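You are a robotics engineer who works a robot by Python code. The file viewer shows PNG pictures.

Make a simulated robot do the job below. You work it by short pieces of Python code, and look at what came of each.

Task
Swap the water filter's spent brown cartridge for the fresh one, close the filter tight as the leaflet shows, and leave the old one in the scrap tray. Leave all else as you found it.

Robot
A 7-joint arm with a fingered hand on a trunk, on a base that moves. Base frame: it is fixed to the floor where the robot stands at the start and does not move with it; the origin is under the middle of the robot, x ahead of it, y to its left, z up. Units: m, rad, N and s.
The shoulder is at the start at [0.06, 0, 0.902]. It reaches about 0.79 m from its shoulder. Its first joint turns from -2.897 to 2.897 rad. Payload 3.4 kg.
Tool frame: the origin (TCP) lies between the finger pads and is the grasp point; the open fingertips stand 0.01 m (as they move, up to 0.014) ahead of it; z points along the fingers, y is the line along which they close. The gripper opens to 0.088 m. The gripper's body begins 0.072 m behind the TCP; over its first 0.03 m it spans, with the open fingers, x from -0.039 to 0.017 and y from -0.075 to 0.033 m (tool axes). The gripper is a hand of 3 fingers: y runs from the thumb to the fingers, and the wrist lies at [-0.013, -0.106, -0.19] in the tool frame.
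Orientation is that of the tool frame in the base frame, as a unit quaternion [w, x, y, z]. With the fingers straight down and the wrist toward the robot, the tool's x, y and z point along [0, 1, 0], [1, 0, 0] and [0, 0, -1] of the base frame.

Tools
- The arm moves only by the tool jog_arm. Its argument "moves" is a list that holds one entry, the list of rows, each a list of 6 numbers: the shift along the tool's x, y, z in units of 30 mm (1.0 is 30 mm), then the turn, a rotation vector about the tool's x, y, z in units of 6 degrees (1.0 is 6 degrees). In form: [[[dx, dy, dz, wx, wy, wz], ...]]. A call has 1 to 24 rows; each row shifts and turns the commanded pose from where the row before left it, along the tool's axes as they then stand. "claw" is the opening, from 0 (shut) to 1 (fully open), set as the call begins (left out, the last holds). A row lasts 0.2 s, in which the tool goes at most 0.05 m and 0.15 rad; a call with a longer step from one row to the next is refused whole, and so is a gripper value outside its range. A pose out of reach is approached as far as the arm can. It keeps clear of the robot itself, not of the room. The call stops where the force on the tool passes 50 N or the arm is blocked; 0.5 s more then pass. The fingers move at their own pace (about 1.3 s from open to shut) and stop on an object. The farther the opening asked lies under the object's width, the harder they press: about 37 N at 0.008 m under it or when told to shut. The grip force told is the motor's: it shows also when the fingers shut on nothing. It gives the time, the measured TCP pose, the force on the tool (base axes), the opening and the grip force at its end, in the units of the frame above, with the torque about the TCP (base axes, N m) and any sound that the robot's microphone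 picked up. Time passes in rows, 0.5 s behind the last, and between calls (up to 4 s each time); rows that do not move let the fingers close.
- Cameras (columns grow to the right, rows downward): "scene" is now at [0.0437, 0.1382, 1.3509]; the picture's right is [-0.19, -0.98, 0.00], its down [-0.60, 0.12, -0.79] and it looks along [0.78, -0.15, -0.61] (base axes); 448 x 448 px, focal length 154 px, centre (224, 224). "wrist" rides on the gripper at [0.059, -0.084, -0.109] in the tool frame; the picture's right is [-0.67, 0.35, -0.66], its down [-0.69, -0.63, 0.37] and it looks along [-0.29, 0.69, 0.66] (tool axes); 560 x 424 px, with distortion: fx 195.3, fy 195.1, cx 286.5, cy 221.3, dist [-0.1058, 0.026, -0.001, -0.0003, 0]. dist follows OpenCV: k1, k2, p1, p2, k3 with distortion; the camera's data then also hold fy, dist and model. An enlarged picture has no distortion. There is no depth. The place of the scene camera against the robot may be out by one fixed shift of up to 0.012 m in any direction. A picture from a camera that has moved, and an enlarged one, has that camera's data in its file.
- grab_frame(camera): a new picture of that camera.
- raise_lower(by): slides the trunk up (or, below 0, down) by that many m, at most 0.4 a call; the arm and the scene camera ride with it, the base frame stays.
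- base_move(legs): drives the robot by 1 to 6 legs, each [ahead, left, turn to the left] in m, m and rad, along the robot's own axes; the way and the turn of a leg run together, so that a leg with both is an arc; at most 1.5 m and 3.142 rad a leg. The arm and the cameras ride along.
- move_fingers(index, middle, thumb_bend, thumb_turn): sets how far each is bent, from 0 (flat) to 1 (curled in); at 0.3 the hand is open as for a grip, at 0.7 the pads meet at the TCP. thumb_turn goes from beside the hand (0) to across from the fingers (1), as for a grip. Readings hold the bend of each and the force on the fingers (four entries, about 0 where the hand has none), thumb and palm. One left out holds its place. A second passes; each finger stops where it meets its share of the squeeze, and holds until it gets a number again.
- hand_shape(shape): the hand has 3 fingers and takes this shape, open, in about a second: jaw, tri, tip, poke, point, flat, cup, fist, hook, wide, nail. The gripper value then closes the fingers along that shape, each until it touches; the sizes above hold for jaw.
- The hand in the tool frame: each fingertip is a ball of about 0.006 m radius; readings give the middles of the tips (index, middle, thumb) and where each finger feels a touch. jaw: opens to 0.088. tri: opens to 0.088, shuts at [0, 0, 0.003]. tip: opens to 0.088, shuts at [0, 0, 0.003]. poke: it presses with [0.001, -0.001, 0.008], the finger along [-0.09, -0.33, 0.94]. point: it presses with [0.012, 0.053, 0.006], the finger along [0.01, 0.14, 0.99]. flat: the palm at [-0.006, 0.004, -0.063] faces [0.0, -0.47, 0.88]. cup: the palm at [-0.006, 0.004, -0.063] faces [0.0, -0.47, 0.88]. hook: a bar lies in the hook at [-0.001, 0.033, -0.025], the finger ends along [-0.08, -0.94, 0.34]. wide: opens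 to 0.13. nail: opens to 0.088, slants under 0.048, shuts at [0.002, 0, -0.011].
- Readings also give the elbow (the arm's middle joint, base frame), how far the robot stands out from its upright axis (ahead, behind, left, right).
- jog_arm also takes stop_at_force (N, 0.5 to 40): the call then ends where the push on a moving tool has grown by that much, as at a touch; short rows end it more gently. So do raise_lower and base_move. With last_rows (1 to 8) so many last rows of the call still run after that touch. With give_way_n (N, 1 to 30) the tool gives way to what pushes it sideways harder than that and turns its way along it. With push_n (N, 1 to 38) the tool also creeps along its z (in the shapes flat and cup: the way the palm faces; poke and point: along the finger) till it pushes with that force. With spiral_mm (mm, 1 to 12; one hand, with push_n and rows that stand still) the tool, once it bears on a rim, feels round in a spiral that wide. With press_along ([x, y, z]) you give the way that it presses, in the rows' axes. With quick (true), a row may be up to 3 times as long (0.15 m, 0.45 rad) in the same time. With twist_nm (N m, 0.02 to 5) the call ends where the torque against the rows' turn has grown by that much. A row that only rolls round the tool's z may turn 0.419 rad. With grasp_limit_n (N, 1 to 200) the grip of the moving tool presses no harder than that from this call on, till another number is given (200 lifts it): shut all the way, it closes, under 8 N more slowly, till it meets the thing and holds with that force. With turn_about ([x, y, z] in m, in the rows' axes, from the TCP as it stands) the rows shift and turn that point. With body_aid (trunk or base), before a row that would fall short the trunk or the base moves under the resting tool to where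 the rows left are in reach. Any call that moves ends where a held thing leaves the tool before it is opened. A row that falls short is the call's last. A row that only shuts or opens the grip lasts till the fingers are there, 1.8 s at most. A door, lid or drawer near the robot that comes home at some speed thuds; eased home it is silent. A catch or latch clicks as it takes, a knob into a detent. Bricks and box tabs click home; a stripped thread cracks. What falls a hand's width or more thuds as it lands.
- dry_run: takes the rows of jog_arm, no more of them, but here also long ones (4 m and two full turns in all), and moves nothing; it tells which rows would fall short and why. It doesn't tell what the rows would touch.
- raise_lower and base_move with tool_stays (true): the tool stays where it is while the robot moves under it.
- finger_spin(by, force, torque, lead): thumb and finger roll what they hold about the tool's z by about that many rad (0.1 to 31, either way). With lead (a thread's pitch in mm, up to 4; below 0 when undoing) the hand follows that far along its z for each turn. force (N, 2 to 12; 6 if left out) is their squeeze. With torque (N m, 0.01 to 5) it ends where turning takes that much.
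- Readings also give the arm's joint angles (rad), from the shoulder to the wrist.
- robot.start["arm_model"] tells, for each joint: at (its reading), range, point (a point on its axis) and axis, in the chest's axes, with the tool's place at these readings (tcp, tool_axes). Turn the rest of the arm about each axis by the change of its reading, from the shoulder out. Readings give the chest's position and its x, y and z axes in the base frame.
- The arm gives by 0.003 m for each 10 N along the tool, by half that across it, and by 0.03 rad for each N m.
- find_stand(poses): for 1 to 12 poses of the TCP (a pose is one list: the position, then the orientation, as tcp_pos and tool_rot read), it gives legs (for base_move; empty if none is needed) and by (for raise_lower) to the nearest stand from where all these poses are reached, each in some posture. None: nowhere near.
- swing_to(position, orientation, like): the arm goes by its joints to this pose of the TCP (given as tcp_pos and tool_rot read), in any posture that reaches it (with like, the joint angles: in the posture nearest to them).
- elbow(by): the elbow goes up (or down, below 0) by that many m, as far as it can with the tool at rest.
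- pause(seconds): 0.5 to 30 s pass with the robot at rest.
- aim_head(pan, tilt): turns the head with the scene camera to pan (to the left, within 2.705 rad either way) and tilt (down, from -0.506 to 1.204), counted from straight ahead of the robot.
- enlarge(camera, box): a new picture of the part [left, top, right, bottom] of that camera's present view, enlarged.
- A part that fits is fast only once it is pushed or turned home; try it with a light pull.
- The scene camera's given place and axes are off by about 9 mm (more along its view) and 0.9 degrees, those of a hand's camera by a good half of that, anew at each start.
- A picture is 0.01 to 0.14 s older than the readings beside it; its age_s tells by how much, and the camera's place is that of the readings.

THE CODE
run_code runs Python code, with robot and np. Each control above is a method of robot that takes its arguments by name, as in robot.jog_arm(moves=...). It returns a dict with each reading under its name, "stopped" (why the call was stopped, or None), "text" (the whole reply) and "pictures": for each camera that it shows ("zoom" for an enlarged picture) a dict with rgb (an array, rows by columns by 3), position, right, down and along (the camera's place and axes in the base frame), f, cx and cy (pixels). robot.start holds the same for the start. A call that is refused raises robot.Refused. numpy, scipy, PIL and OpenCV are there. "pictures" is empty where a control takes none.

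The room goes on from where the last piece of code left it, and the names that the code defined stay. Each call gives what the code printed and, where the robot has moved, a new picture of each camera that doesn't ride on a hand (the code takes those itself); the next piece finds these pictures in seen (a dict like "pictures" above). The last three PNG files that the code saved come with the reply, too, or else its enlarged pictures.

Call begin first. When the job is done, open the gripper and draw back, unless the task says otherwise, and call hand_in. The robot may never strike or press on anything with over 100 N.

Request:
begin()

```text
The code runs in /workdir/runs/start0.
time_s: 0.0
tcp_pos: [0.46, -0.0676, 1.0894]
tool_rot: [0.0, 0.707, 0.707, 0.001]
ft_force: [0.1, 0.4, 1.1]
moment: [0.0, 0.05, 0.02]
finger_gap: 0.0878
finger_force: 0.0
shape: jaw
bend: [0.3, 0.3, 0.3, 0.97]
finger forces: [0.0, 0.0, 0.0, 0.1, 0.0, 0.0]
fingertips: [[0.0052, 0.0489, 0.0014], [-0.0087, 0.0497, 0.0031], [0.0, -0.0495, 0.0004]]
joint angles: [0.161, -0.073, -0.099, 1.377, 0.159, 1.213, -0.269]
elbow: [0.073, -0.0065, 1.1604]
trunk travel left (down, up): [-0.375, 0.215]
robot x, y, heading: [0.0003, 0.0036, 0.005]
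stands out: [0.524, 0.245, 0.239, 0.237]
chest position: [-0.0011, 0.0004, 0.9018]
chest axes: [[1.0, 0.0, 0.0005], [0.0, 1.0, -0.0004], [-0.0005, 0.0004, 1.0]]
head pan, tilt: [-0.194, 0.653]
at 0 s; pictures: scene
```

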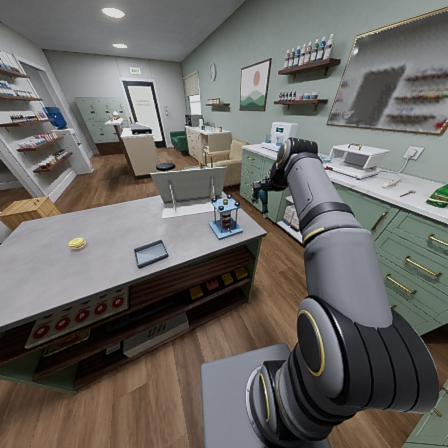

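```python
from PIL import Image
import json
def save(p,name,scale=1):
    im=Image.fromarray(np.asarray(p['rgb']).astype(np.uint8))
    if scale!=1: im=im.resize((int(im.width*scale),int(im.height*scale)),Image.LANCZOS)
    im.save(name)
def meta(p): return {k:(np.round(v,4).tolist() if k!='rgb' and not isinstance(v,str) else None) for k,v in p.items()}
print(robot.start.keys())
print(robot.start['arm_model'])
r=robot.enlarge(camera='scene',box=[140,150,270,280]); print(r['text']); print(meta(r['pictures']['zoom'])); save(r['pictures']['zoom'],'a.png',2)
r=robot.enlarge(camera='scene',box=[195,180,260,245]); save(r['pictures']['zoom'],'b.png',2)
r=robot.grab_frame(camera='wrist'); print(r['text']);print(meta(r['pictures']['wrist'])); save(r['pictures']['wrist'],'c.png',2)
```

```text
dict_keys(['stopped', 'text', 'time_s', 'tcp_pos', 'tool_rot', 'ft_force', 'moment', 'finger_gap', 'finger_force', 'shape', 'bend', 'finger forces', 'fingertips', 'joint angles', 'elbow', 'trunk travel left (down, up)', 'robot x, y, heading', 'stands out', 'chest position', 'chest axes', 'head pan, tilt', 'pictures', 'arm_model'])
{'at': [0.16074, -0.074, -0.09913, 1.37759, 0.15917, 1.21318, -0.26965], 'range': [[-2.86234, 2.86234], [-1.46608, 2.05949], [-2.56563, 2.56563], [0.03491, 2.56563], [-2.86234, 2.86234], [-2.00713, 2.00713], [-3.00197, 3.00197]], 'point': [[0.0604, -0.0003, -0.1532], [0.0604, -0.0004, 0.0003], [0.0548, 0.0005, 0.0782], [0.0746, -0.0062, 0.2625], [0.1584, -0.029, 0.3217], [0.3553, -0.0817, 0.3773], [0.3974, -0.0817, 0.3214]], 'axis': [[-0.0005, 0.0004, -1.0], [0.1601, 0.9871, 0.0004], [-0.0725, 0.0114, 0.9973], [0.2567, 0.9665, 0.0076], [0.9319, -0.2496, 0.2632], [0.2128, 0.9638, 0.1605], [0.6014, 0.0002, -0.7989]], 'slides': [False, False, False, False, False, False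, False], 'tcp': [0.4611, -0.0689, 0.1874], 'tool_axes': [[0.0, 1.0, 0.0003], [1.0, 0.0, -0.0005], [-0.0005, 0.0003, -1.0]]}
3.45 times; it has an f, cx and cy of its own
{'position': [0.0437, 0.1382, 1.3509], 'right': [-0.1921, -0.9814, 0.0003], 'down': [-0.5963, 0.1165, -0.7943], 'along': [0.7794, -0.1528, -0.6076], 'f': 529.8, 'cx': 289.5, 'cy': 255.0, 'age_s': 0.042, 'rgb': None}
taken
{'position': [0.3749, -0.0092, 1.1981], 'right': [0.3499, -0.6694, 0.6553], 'down': [-0.628, -0.6867, -0.3661], 'along': [0.6951, -0.2834, -0.6607], 'f': 195.3, 'cx': 286.5, 'cy': 221.3, 'fy': 195.1, 'dist': [-0.1058, 0.026, -0.001, -0.0003, 0.0], 'model': None, 'age_s': 0.024, 'rgb': None}
at 0 s; pictures: a.png, b.png, c.png
```

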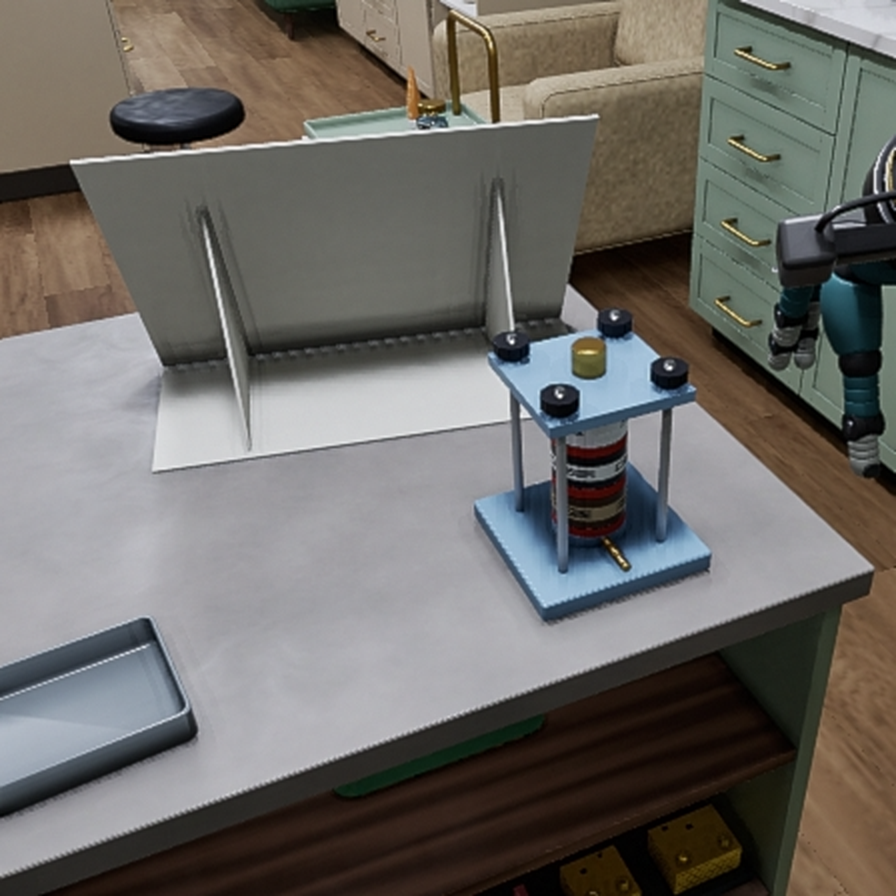

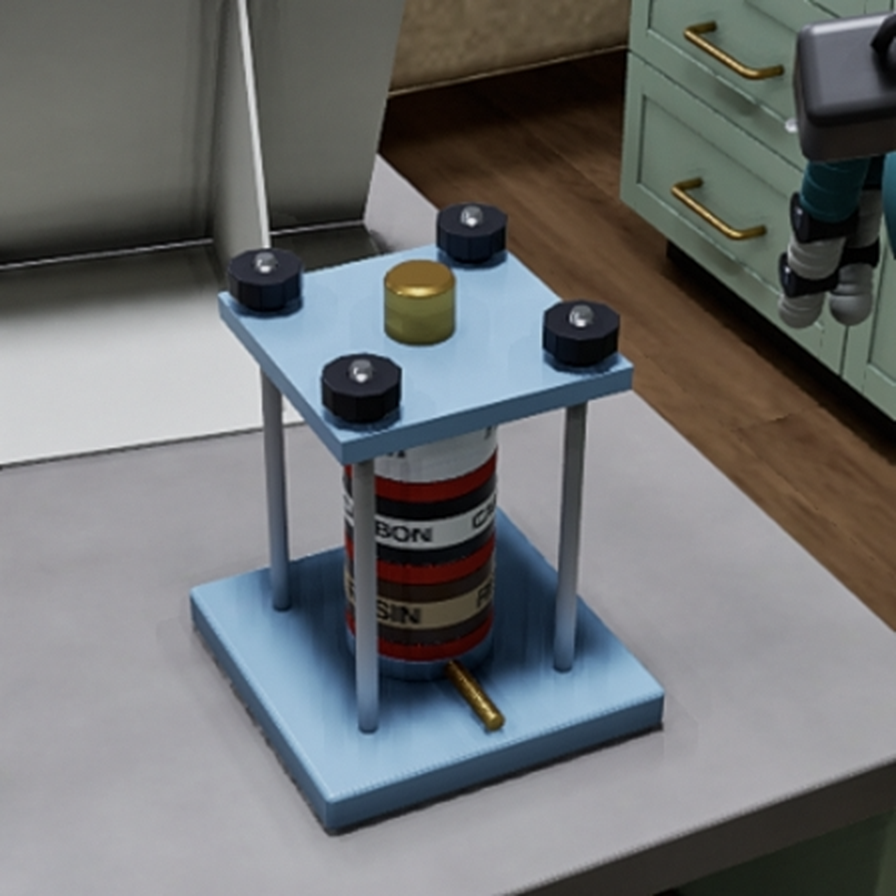

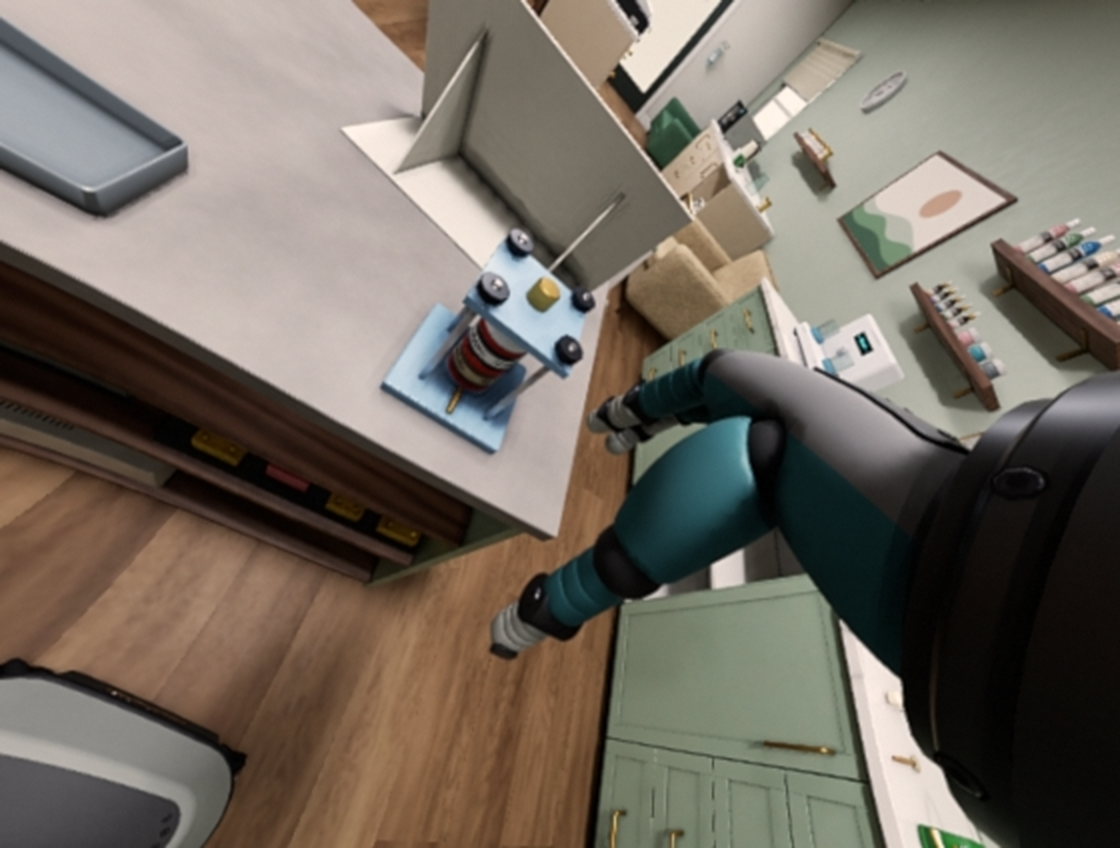

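```python
r=robot.enlarge(camera='scene',box=[45,210,120,285]); save(r['pictures']['zoom'],'a.png',2)
r=robot.enlarge(camera='scene',box=[0,100,280,380]); save(r['pictures']['zoom'],'b.png',2)
r=robot.enlarge(camera='scene',box=[130,70,330,270]); save(r['pictures']['zoom'],'c.png',2)
```

```text
at 0 s; pictures: a.png, b.png, c.png
```

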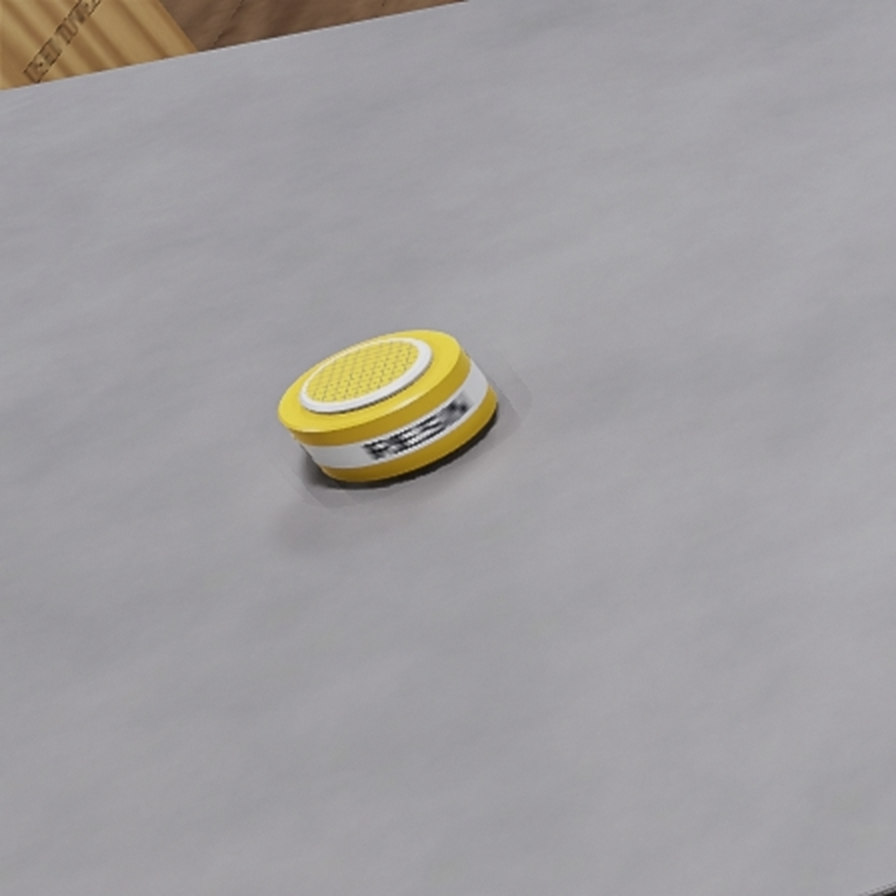

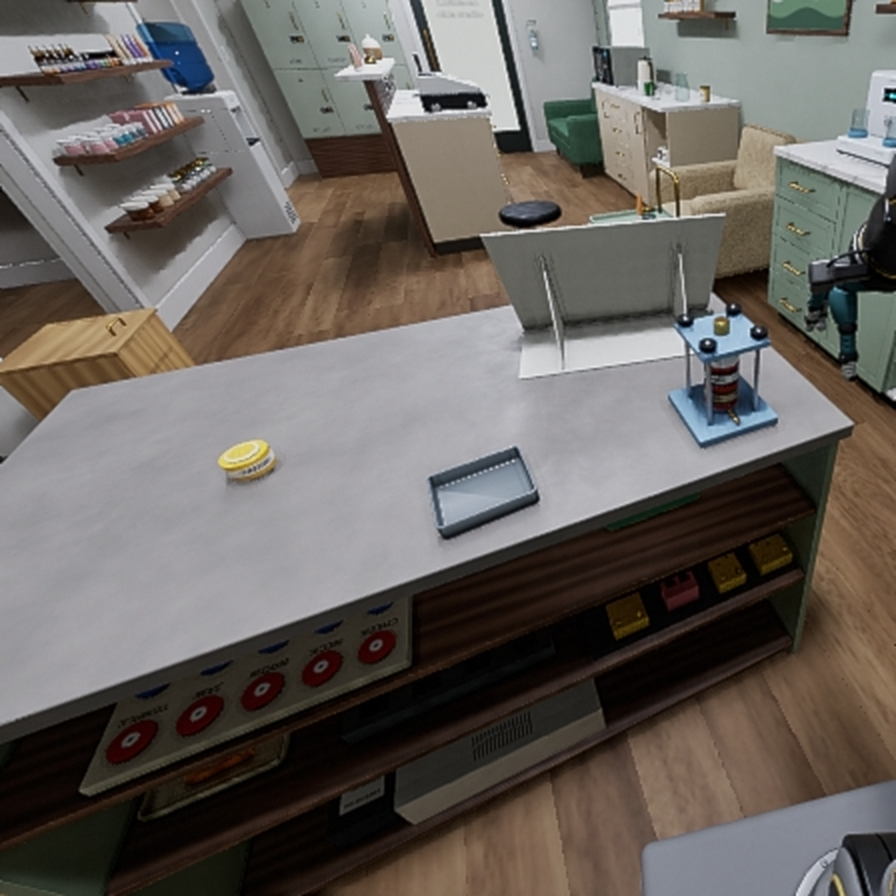

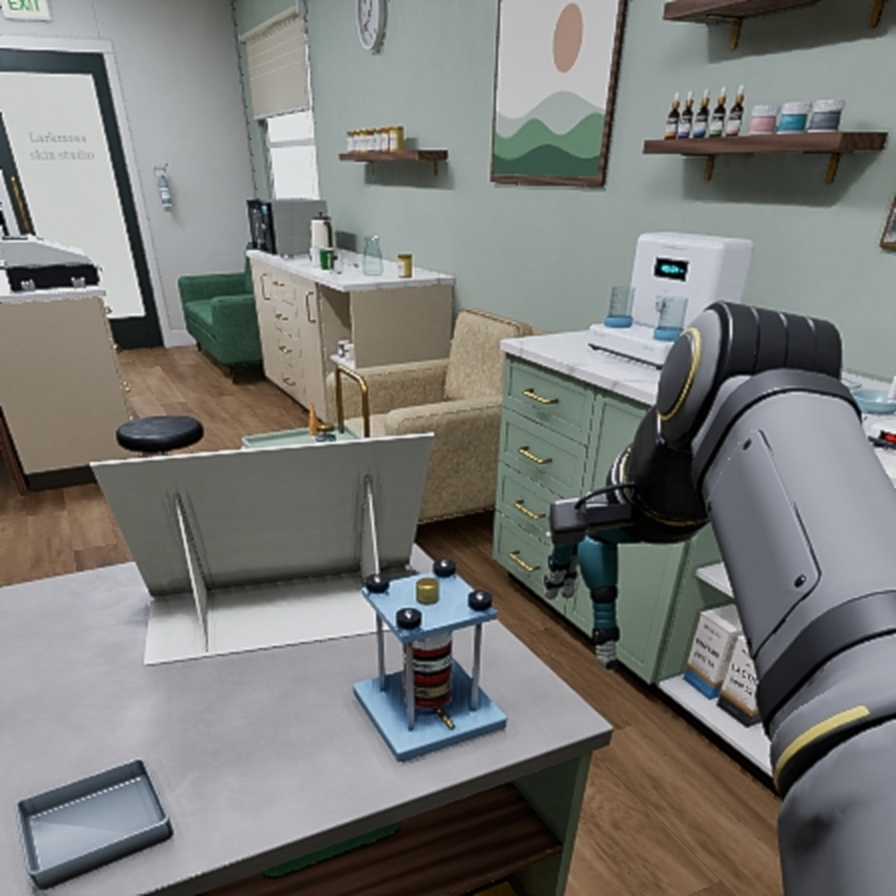

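```python
import cv2
from scipy.spatial.transform import Rotation as Rot
np.set_printoptions(precision=4,suppress=True,linewidth=160)
def ray(p,u,v):
    if 'dist' in p and p['dist'] is not None:
        K=np.array([[p['f'],0,p['cx']],[0,p.get('fy',p['f']),p['cy']],[0,0,1]])
        xy=cv2.undistortPointsIter(np.array([[[u,v]]],float),K,np.array(p['dist'],float),None,None,(3,100,1e-9))[0,0]
    else: xy=((u-p['cx'])/p['f'],(v-p['cy'])/p['f'])
    d=np.array(p['right'])*xy[0]+np.array(p['down'])*xy[1]+np.array(p['along'])
    return np.array(p['position'],float),d/np.linalg.norm(d)
def onz(p,u,v,z):
    o,d=ray(p,u,v); return o+d*(z-o[2])/d[2]
def tri(rays):
    A=np.zeros((3,3));b=np.zeros(3)
    for o,d in rays:
        M=np.eye(3)-np.outer(d,d);A+=M;b+=M@o
    x=np.linalg.solve(A,b)
    return x,[float(np.linalg.norm(np.cross(x-o,d))) for o,d in rays]
def proj(p,X):
    q=np.array(X)-np.array(p['position']); x=q@np.array(p['right']);y=q@np.array(p['down']);z=q@np.array(p['along'])
    x/=z;y/=z
    if 'dist' in p and p['dist'] is not None:
        k1,k2,p1,p2,k3=p['dist']; r2=x*x+y*y; c=1+k1*r2+k2*r2*r2+k3*r2**3
        x,y=x*c+2*p1*x*y+p2*(r2+2*x*x), y*c+p1*(r2+2*y*y)+2*p2*x*y
    return np.array([p['cx']+p['f']*x,p['cy']+p.get('fy',p['f'])*y])
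S0=robot.start['pictures']['scene']
W0=robot.grab_frame(camera='wrist')['pictures']['wrist']
Z0=robot.enlarge(camera='scene',box=[140,150,270,280])['pictures']['zoom']
pairs={'counter corner':((873,571),(557,537)),'tray corner':((150,619),(183,143)),'leaf base':((153,471),(341,129)),'leaf topright':((598,115),(693,220)),'brass':((588,345),(546,287)),'base corner':((544,612),(383,385))}
for k,(a,b) in pairs.items():
    print(k,tri([ray(Z0,a[0]/2,a[1]/2),ray(W0,b[0]/2,b[1]/2)]))
ims=[]
for pan in [1.2,2.6,-1.4,-2.6]:
    robot.aim_head(pan=pan,tilt=0.65)
    ims.append(robot.grab_frame(camera='scene')['pictures']['scene'])
pans=ims
Image.fromarray(np.vstack([np.hstack([ims[0]['rgb'],ims[1]['rgb']]),np.hstack([ims[2]['rgb'],ims[3]['rgb']])]).astype(np.uint8)).resize((1344,1344),Image.LANCZOS).save('a.png')
r=robot.aim_head(pan=-0.194,tilt=0.653); print(r['text'])
```

```text
counter corner (array([ 0.6771, -0.2481,  0.7532]), [0.0030879444056765644, 0.003087944405676636])
tray corner (array([0.6481, 0.3343, 0.837 ]), [0.0078093899240480975, 0.007809389924047998])
leaf base (array([0.875 , 0.3631, 0.8131]), [0.00804541876474202, 0.008045418764741857])
leaf topright (array([ 0.8791, -0.0441,  1.0945]), [0.005400384420039431, 0.005400384420039728])
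brass (array([0.7013, 0.0046, 0.9932]), [0.006872870274036884, 0.006872870274036666])
base corner (array([0.6324, 0.0533, 0.8023]), [0.004284544629974539, 0.004284544629974538])
time_s: 11.9
tcp_pos: [0.4604, -0.0674, 1.0893]
tool_rot: [0.001, 0.707, 0.707, 0.001]
ft_force: [-0.2, -0.5, 0.1]
moment: [-0.02, 0.0, 0.02]
finger_gap: 0.0878
finger_force: 0.1
shape: jaw
bend: [0.3, 0.3, 0.3, 0.97]
finger forces: [0.1, 0.0, 0.0, 0.0, 0.1, 0.1]
fingertips: [[0.0052, 0.0489, 0.0014], [-0.0087, 0.0497, 0.0031], [0.0, -0.0495, 0.0004]]
joint angles: [0.161, -0.073, -0.098, 1.377, 0.159, 1.211, -0.269]
elbow: [0.073, -0.0065, 1.1604]
trunk travel left (down, up): [-0.375, 0.215]
robot x, y, heading: [0.0003, 0.0036, 0.005]
stands out: [0.524, 0.245, 0.239, 0.237]
chest position: [-0.0011, 0.0004, 0.9018]
chest axes: [[1.0, 0.0, 0.0005], [0.0, 1.0, -0.0004], [-0.0005, 0.0004, 1.0]]
head pan, tilt: [-0.195, 0.653]
at 12 s; pictures: scene, a.png
```

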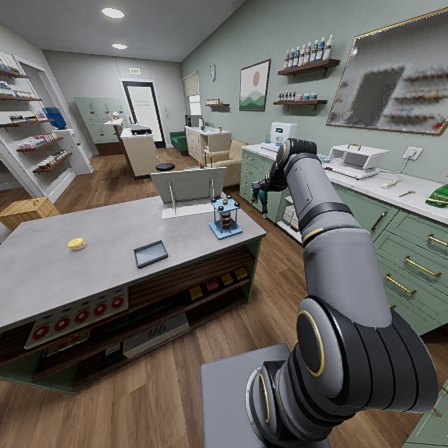

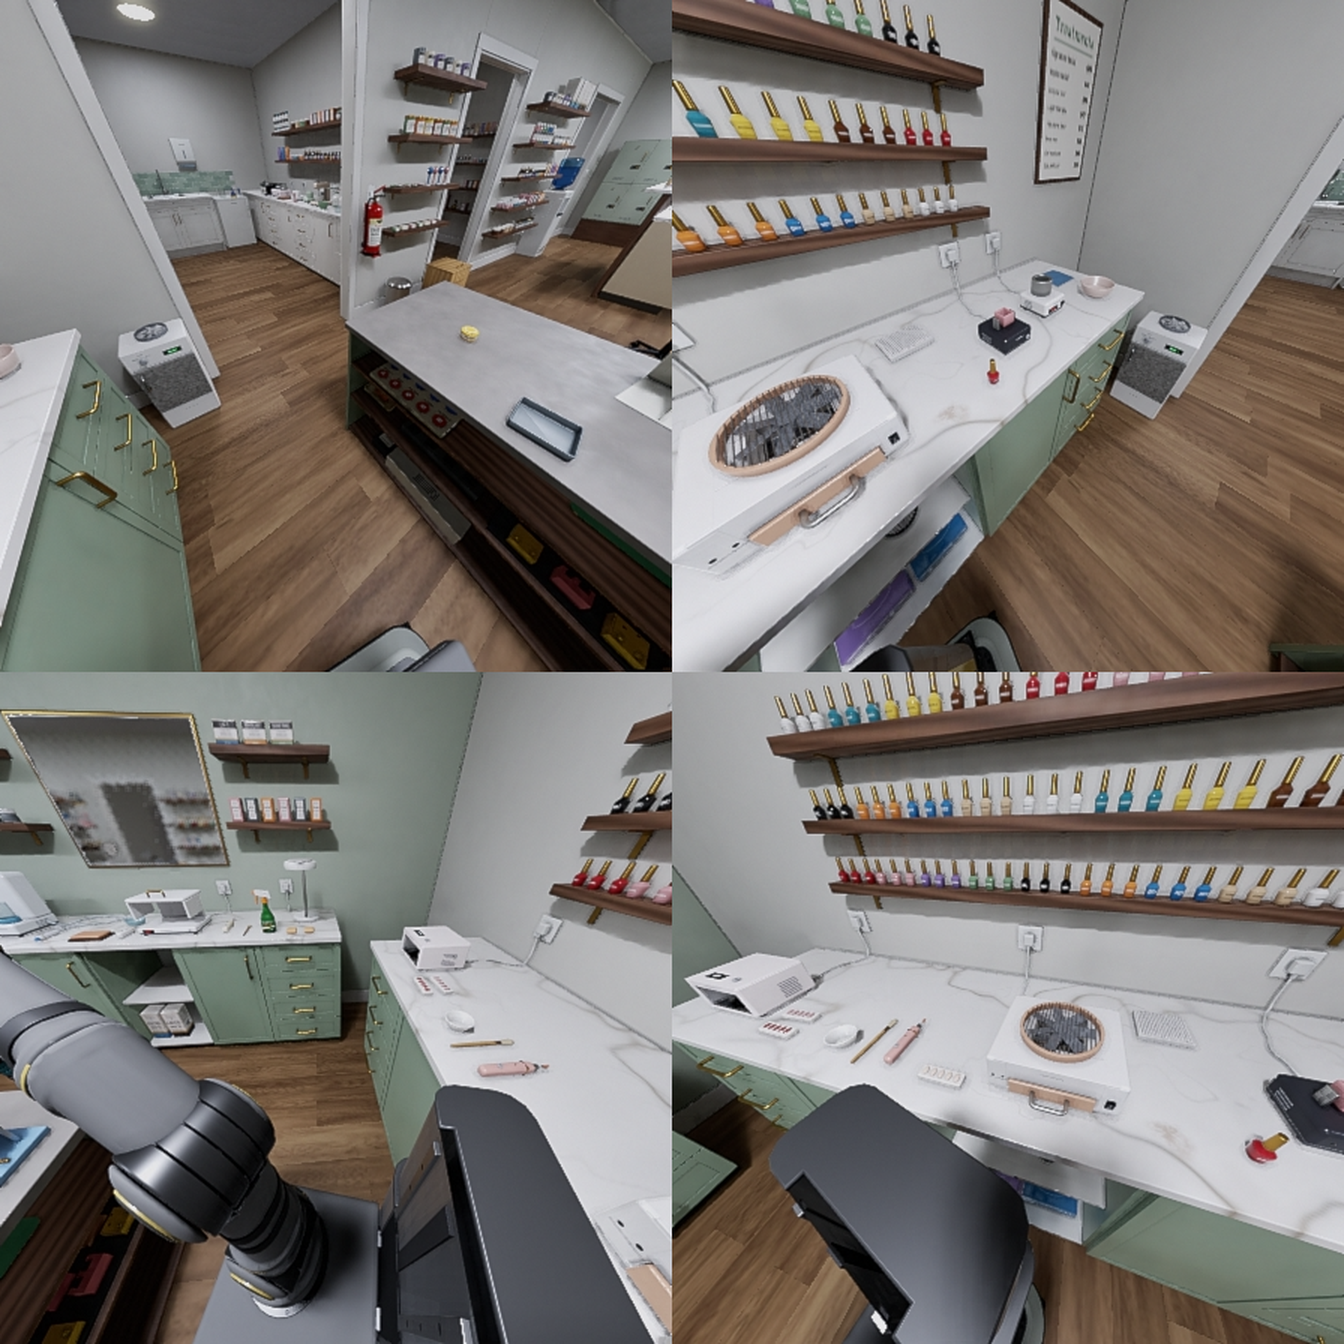

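```python
def topdown(p,z,xr,yr,res):
    xs=np.arange(xr[1],xr[0],-res); ys=np.arange(yr[1],yr[0],-res)
    X,Y=np.meshgrid(xs,ys,indexing='ij')
    q=np.stack([X,Y,np.full_like(X,z)],-1)-np.array(p['position'])
    x=q@np.array(p['right']);y=q@np.array(p['down']);d=q@np.array(p['along'])
    ok=d>0.02; d=np.where(ok,d,1); x=x/d;y=y/d
    if 'dist' in p and p['dist'] is not None:
        k1,k2,p1,p2,k3=p['dist']; r2=x*x+y*y; c=1+k1*r2+k2*r2*r2+k3*r2**3
        ok&=r2<5
        x,y=x*c+2*p1*x*y+p2*(r2+2*x*x), y*c+p1*(r2+2*y*y)+2*p2*x*y
    u=(p['cx']+p['f']*x).astype(np.float32); v=(p['cy']+p.get('fy',p['f'])*y).astype(np.float32)
    u[~ok]=-10
    return cv2.remap(np.asarray(p['rgb']).astype(np.uint8),u,v,cv2.INTER_LINEAR)
def grid(im,xr,yr,res,step):
    im=im.copy()
    for x in np.arange(np.ceil(xr[0]/step)*step,xr[1],step):
        r=int(round((xr[1]-x)/res)); cv2.line(im,(0,r),(im.shape[1],r),(255,255,0),1); cv2.putText(im,'x%.2f'%x,(2,r-2),0,0.4,(255,0,0),1)
    for y in np.arange(np.ceil(yr[0]/step)*step,yr[1],step):
        c=int(round((yr[1]-y)/res)); cv2.line(im,(c,0),(c,im.shape[0]),(255,255,0),1); cv2.putText(im,'y%.2f'%y,(c+2,12),0,0.4,(255,0,0),1)
    return im
xr=(-1,3.5);yr=(-2,2.5)
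def mosaic(ps,z):
    out=None
    for p in ps:
        t=topdown(p,z,xr,yr,0.005)
        if out is None: out=t
        else:
            m=out.sum(-1)<10; out[m]=t[m]
    return out
Image.fromarray(grid(mosaic([S0]+pans,0),xr,yr,0.005,0.5)).save('a.png')
Image.fromarray(grid(mosaic([S0]+pans,0.82),xr,yr,0.005,0.5)).save('b.png')
```

```text
at 12 s; pictures: a.png, b.png
```

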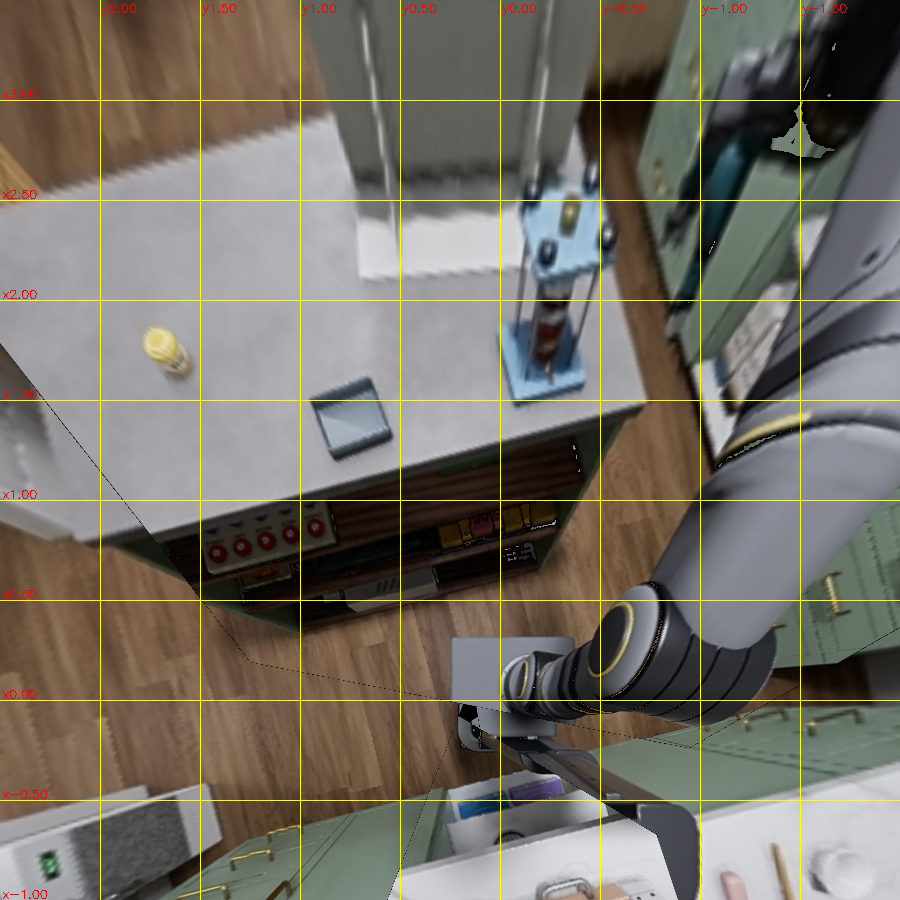

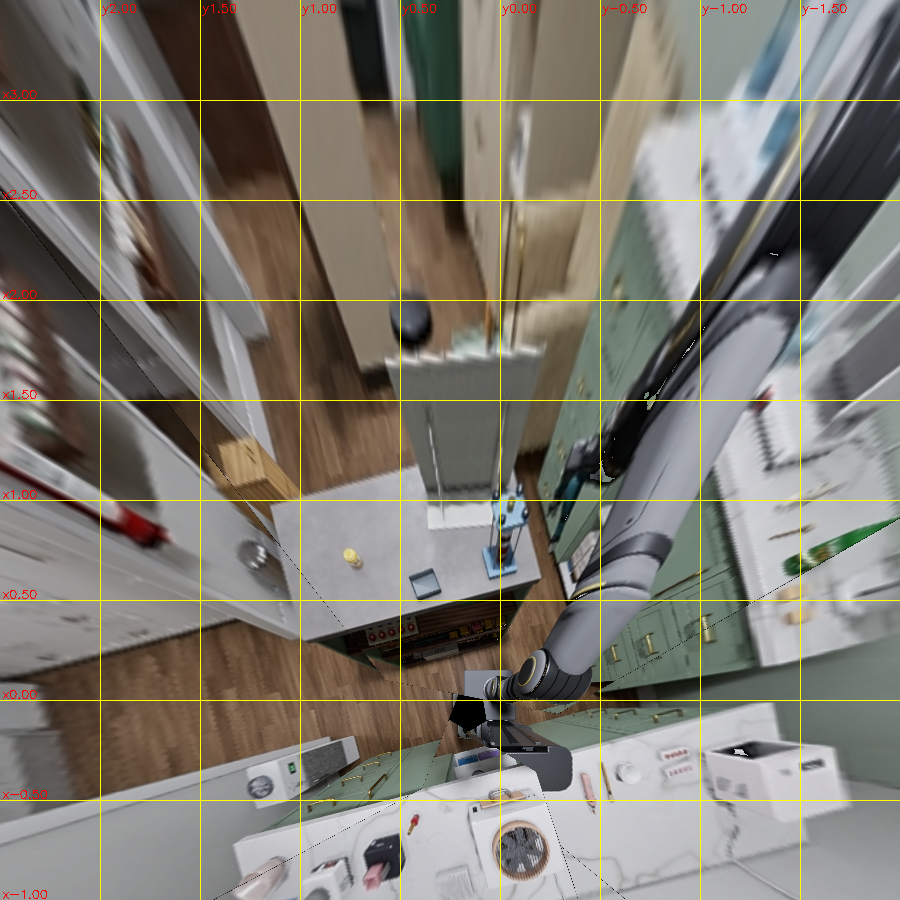

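```python
def brief(r,extra=()):
    ks=['time_s','tcp_pos','tool_rot','ft_force','moment','finger_gap','finger_force','robot x, y, heading']+list(extra)
    print(' | '.join('%s %s'%(k,r.get(k)) for k in ks),'| stopped:',r['stopped'])
    known=('time_s','tcp_pos','tool_rot','ft_force','moment','finger_gap','finger_force','shape','bend','finger forces','fingertips','joint angles','elbow','trunk travel','robot x','stands out','chest','head pan')
    for l in r['text'].split('\n'):
        if not l.startswith(known): print('   >>',l)
r=robot.raise_lower(by=0.15); brief(r)
r=robot.base_move(legs=[[0.08,0,0],[0,0,0.255],[0,-0.82,0]]); brief(r)
r=robot.aim_head(pan=0,tilt=0.7)
```

```text
time_s 14.3 | tcp_pos [0.4597, -0.0682, 1.2389] | tool_rot [0.001, 0.707, 0.707, 0.001] | ft_force [-0.7, 0.2, 0.7] | moment [0.0, -0.02, -0.03] | finger_gap 0.0879 | finger_force 0.0 | robot x, y, heading [0.0003, 0.0036, 0.005] | stopped: None
time_s 20.1 | tcp_pos [0.7478, -0.7536, 1.2388] | tool_rot [0.0, 0.614, 0.789, 0.002] | ft_force [-0.1, -0.6, 0.0] | moment [0.01, 0.03, 0.04] | finger_gap 0.0879 | finger_force 0.1 | robot x, y, heading [0.2871, -0.7981, 0.245] | stopped: None
at 21 s; pictures: scene
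```

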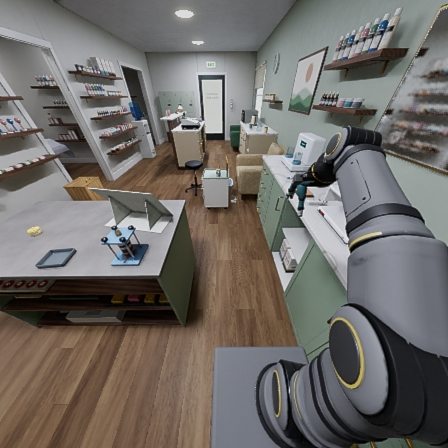

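```python
S1=seen['scene']
for k,uv in {'trolley':(217,207),'island near':(185,325),'island far':(195,264),'right cab far':(256,213),'right cab near':(303,352),'stool':(195,196)}.items(): print(k,onz(S1,*uv,0))
r=robot.base_move(legs=[[1.4,0.0,0]]); brief(r)
r=robot.aim_head(pan=2.1,tilt=0.6)
```

```text
trolley [2.4293 0.0306 0.    ]
island near [ 0.6417 -0.2045  0.    ]
island far [ 1.2358 -0.0508  0.    ]
right cab far [ 2.4165 -0.6433  0.    ]
right cab near [ 0.6958 -1.15    0.    ]
stool [2.6904 0.5477 0.    ]
time_s 28.0 | tcp_pos [2.1074, -0.4349, 1.2374] | tool_rot [0.0, 0.623, 0.782, 0.0] | ft_force [0.0, 0.1, 0.9] | moment [0.01, 0.03, -0.02] | finger_gap 0.0879 | finger_force 0.1 | robot x, y, heading [1.6417, -0.4728, 0.232] | stopped: None
at 30 s; pictures: scene
```

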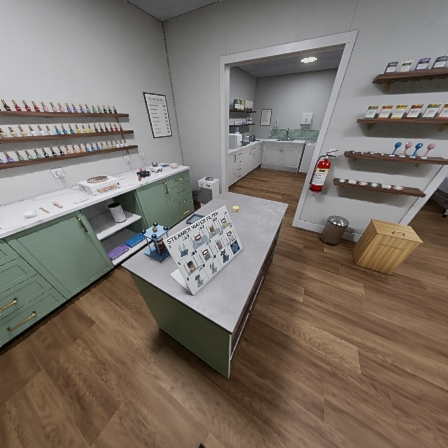

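```python
r=robot.enlarge(camera='scene',box=[155,200,255,300]); save(r['pictures']['zoom'],'a.png',2)
```

```text
at 30 s; pictures: a.png
```

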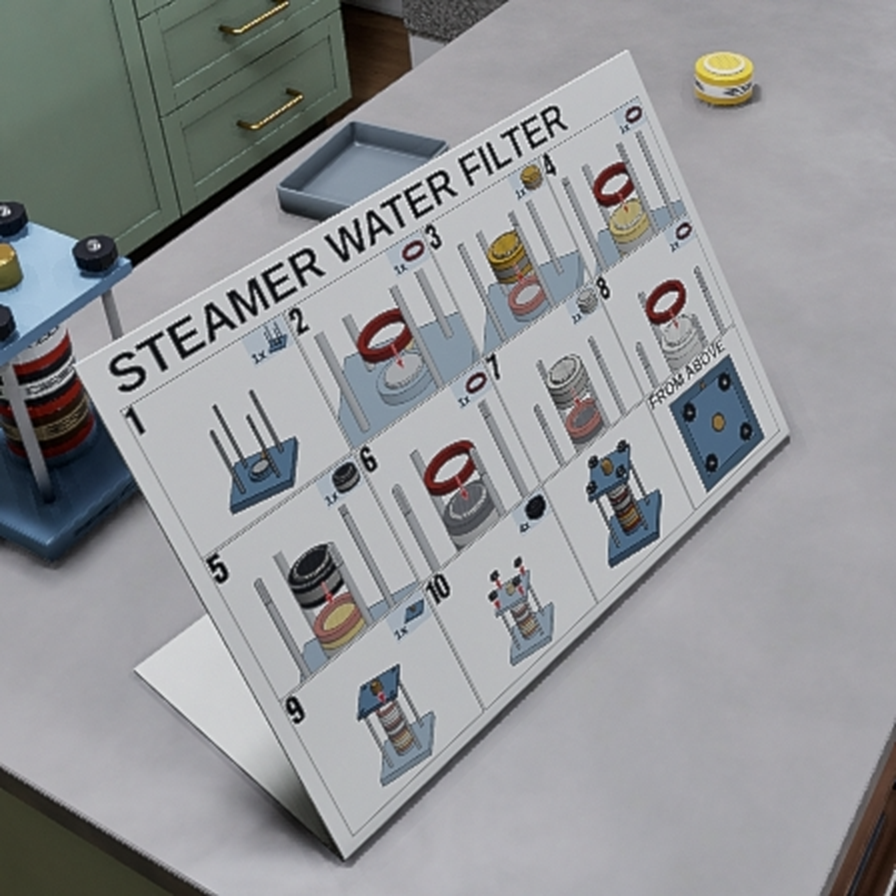

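```python
r=robot.base_move(legs=[[0.15,0.0,0],[0,0,1.59],[0.58,0,0]]); brief(r)
r=robot.raise_lower(by=-0.25); brief(r)
r=robot.aim_head(pan=1.45,tilt=0.45)
```

```text
time_s 38.6 | tcp_pos [1.5967, 0.5872, 1.2395] | tool_rot [0.001, -0.125, 0.992, 0.002] | ft_force [-0.7, -0.3, -0.4] | moment [0.01, 0.0, 0.0] | finger_gap 0.0879 | finger_force 0.0 | robot x, y, heading [1.6446, 0.121, 1.818] | stopped: None
time_s 42.2 | tcp_pos [1.5973, 0.5869, 0.9899] | tool_rot [0.001, -0.125, 0.992, 0.002] | ft_force [-0.4, -1.0, -0.3] | moment [0.03, 0.0, -0.05] | finger_gap 0.0879 | finger_force 0.1 | robot x, y, heading [1.6446, 0.1208, 1.818] | stopped: None
at 44 s; pictures: scene
```

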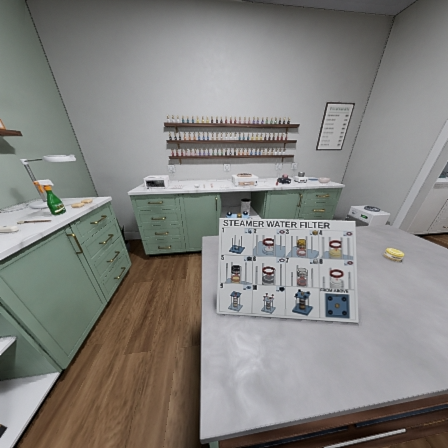

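```python
def zoom(box,cam='scene'):
    return robot.enlarge(camera=cam,box=[float(b) for b in box])['pictures']['zoom']
save(zoom([212,195,364,347]),'a.png',2.5)
def tile(ps,n,scale,name):
    rows=[np.hstack([np.asarray(p['rgb']) for p in ps[i:i+n]]) for i in range(0,len(ps),n)]
    im=Image.fromarray(np.vstack(rows).astype(np.uint8)); im.resize((int(im.width*scale),int(im.height*scale)),Image.LANCZOS).save(name)
tile([zoom([215,220,290,295]),zoom([282,220,357,295])],2,2,'b.png')
tile([zoom([215,252,290,327]),zoom([285,252,360,327])],2,2,'c.png')
```

```text
at 44 s; pictures: a.png, b.png, c.png
```

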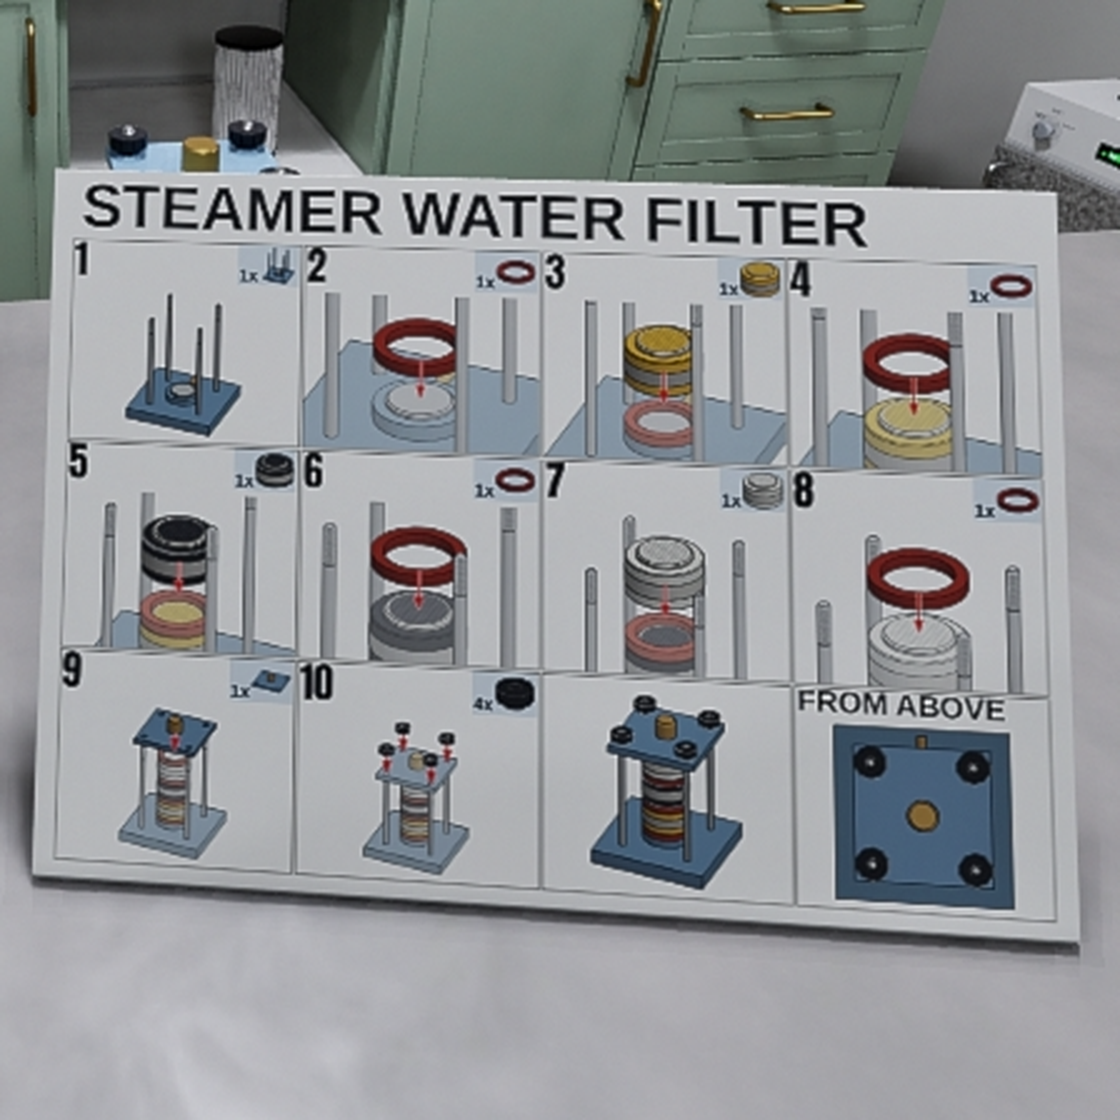

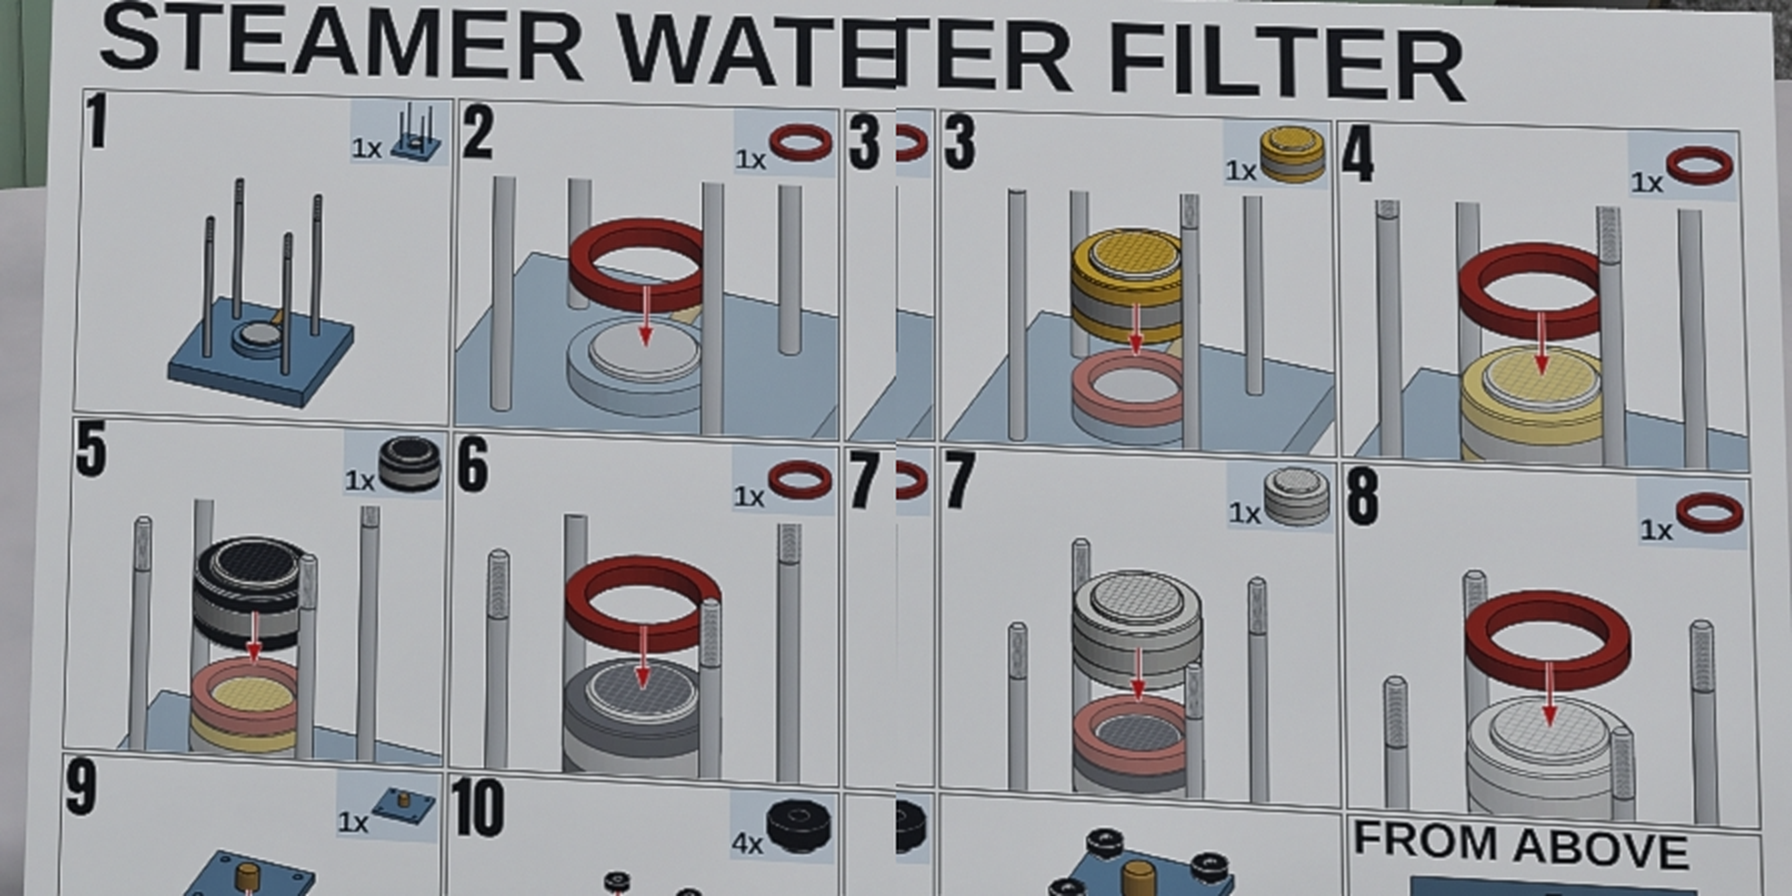

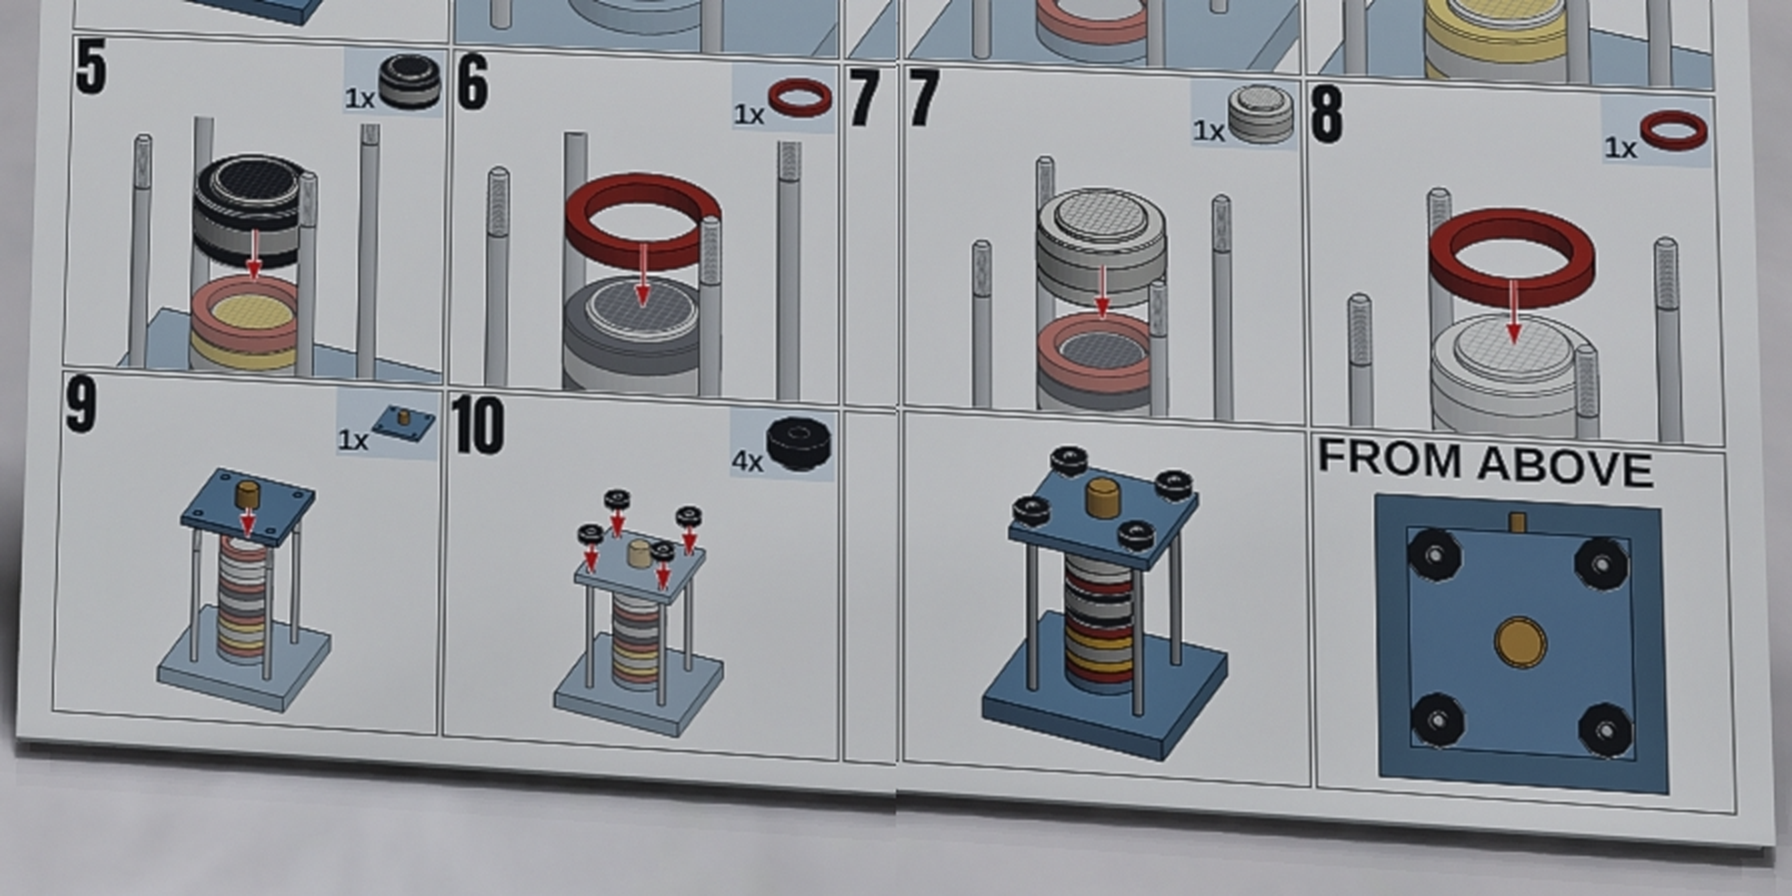

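```python
tile([zoom([250,284,288,322]),zoom([285,286,323,324])],2,2,'a.png')
r=robot.raise_lower(by=0.25); brief(r)
r=robot.base_move(legs=[[-0.58,0,0],[0,0,-1.57],[-0.9,0,0]]); brief(r)
r=robot.aim_head(pan=1.6,tilt=0.8)
```

```text
time_s 47.1 | tcp_pos [1.5967, 0.5884, 1.239] | tool_rot [0.001, -0.125, 0.992, 0.002] | ft_force [0.5, 0.3, 0.0] | moment [0.06, 0.01, 0.05] | finger_gap 0.0879 | finger_force 0.0 | robot x, y, heading [1.6446, 0.1208, 1.818] | stopped: None
time_s 58.4 | tcp_pos [1.3704, -0.6094, 1.2396] | tool_rot [0.002, 0.607, 0.795, 0.001] | ft_force [0.4, 0.1, 1.1] | moment [0.01, -0.03, 0.03] | finger_gap 0.0879 | finger_force 0.1 | robot x, y, heading [0.9099, -0.6682, 0.269] | stopped: None
at 60 s; pictures: scene, a.png
```

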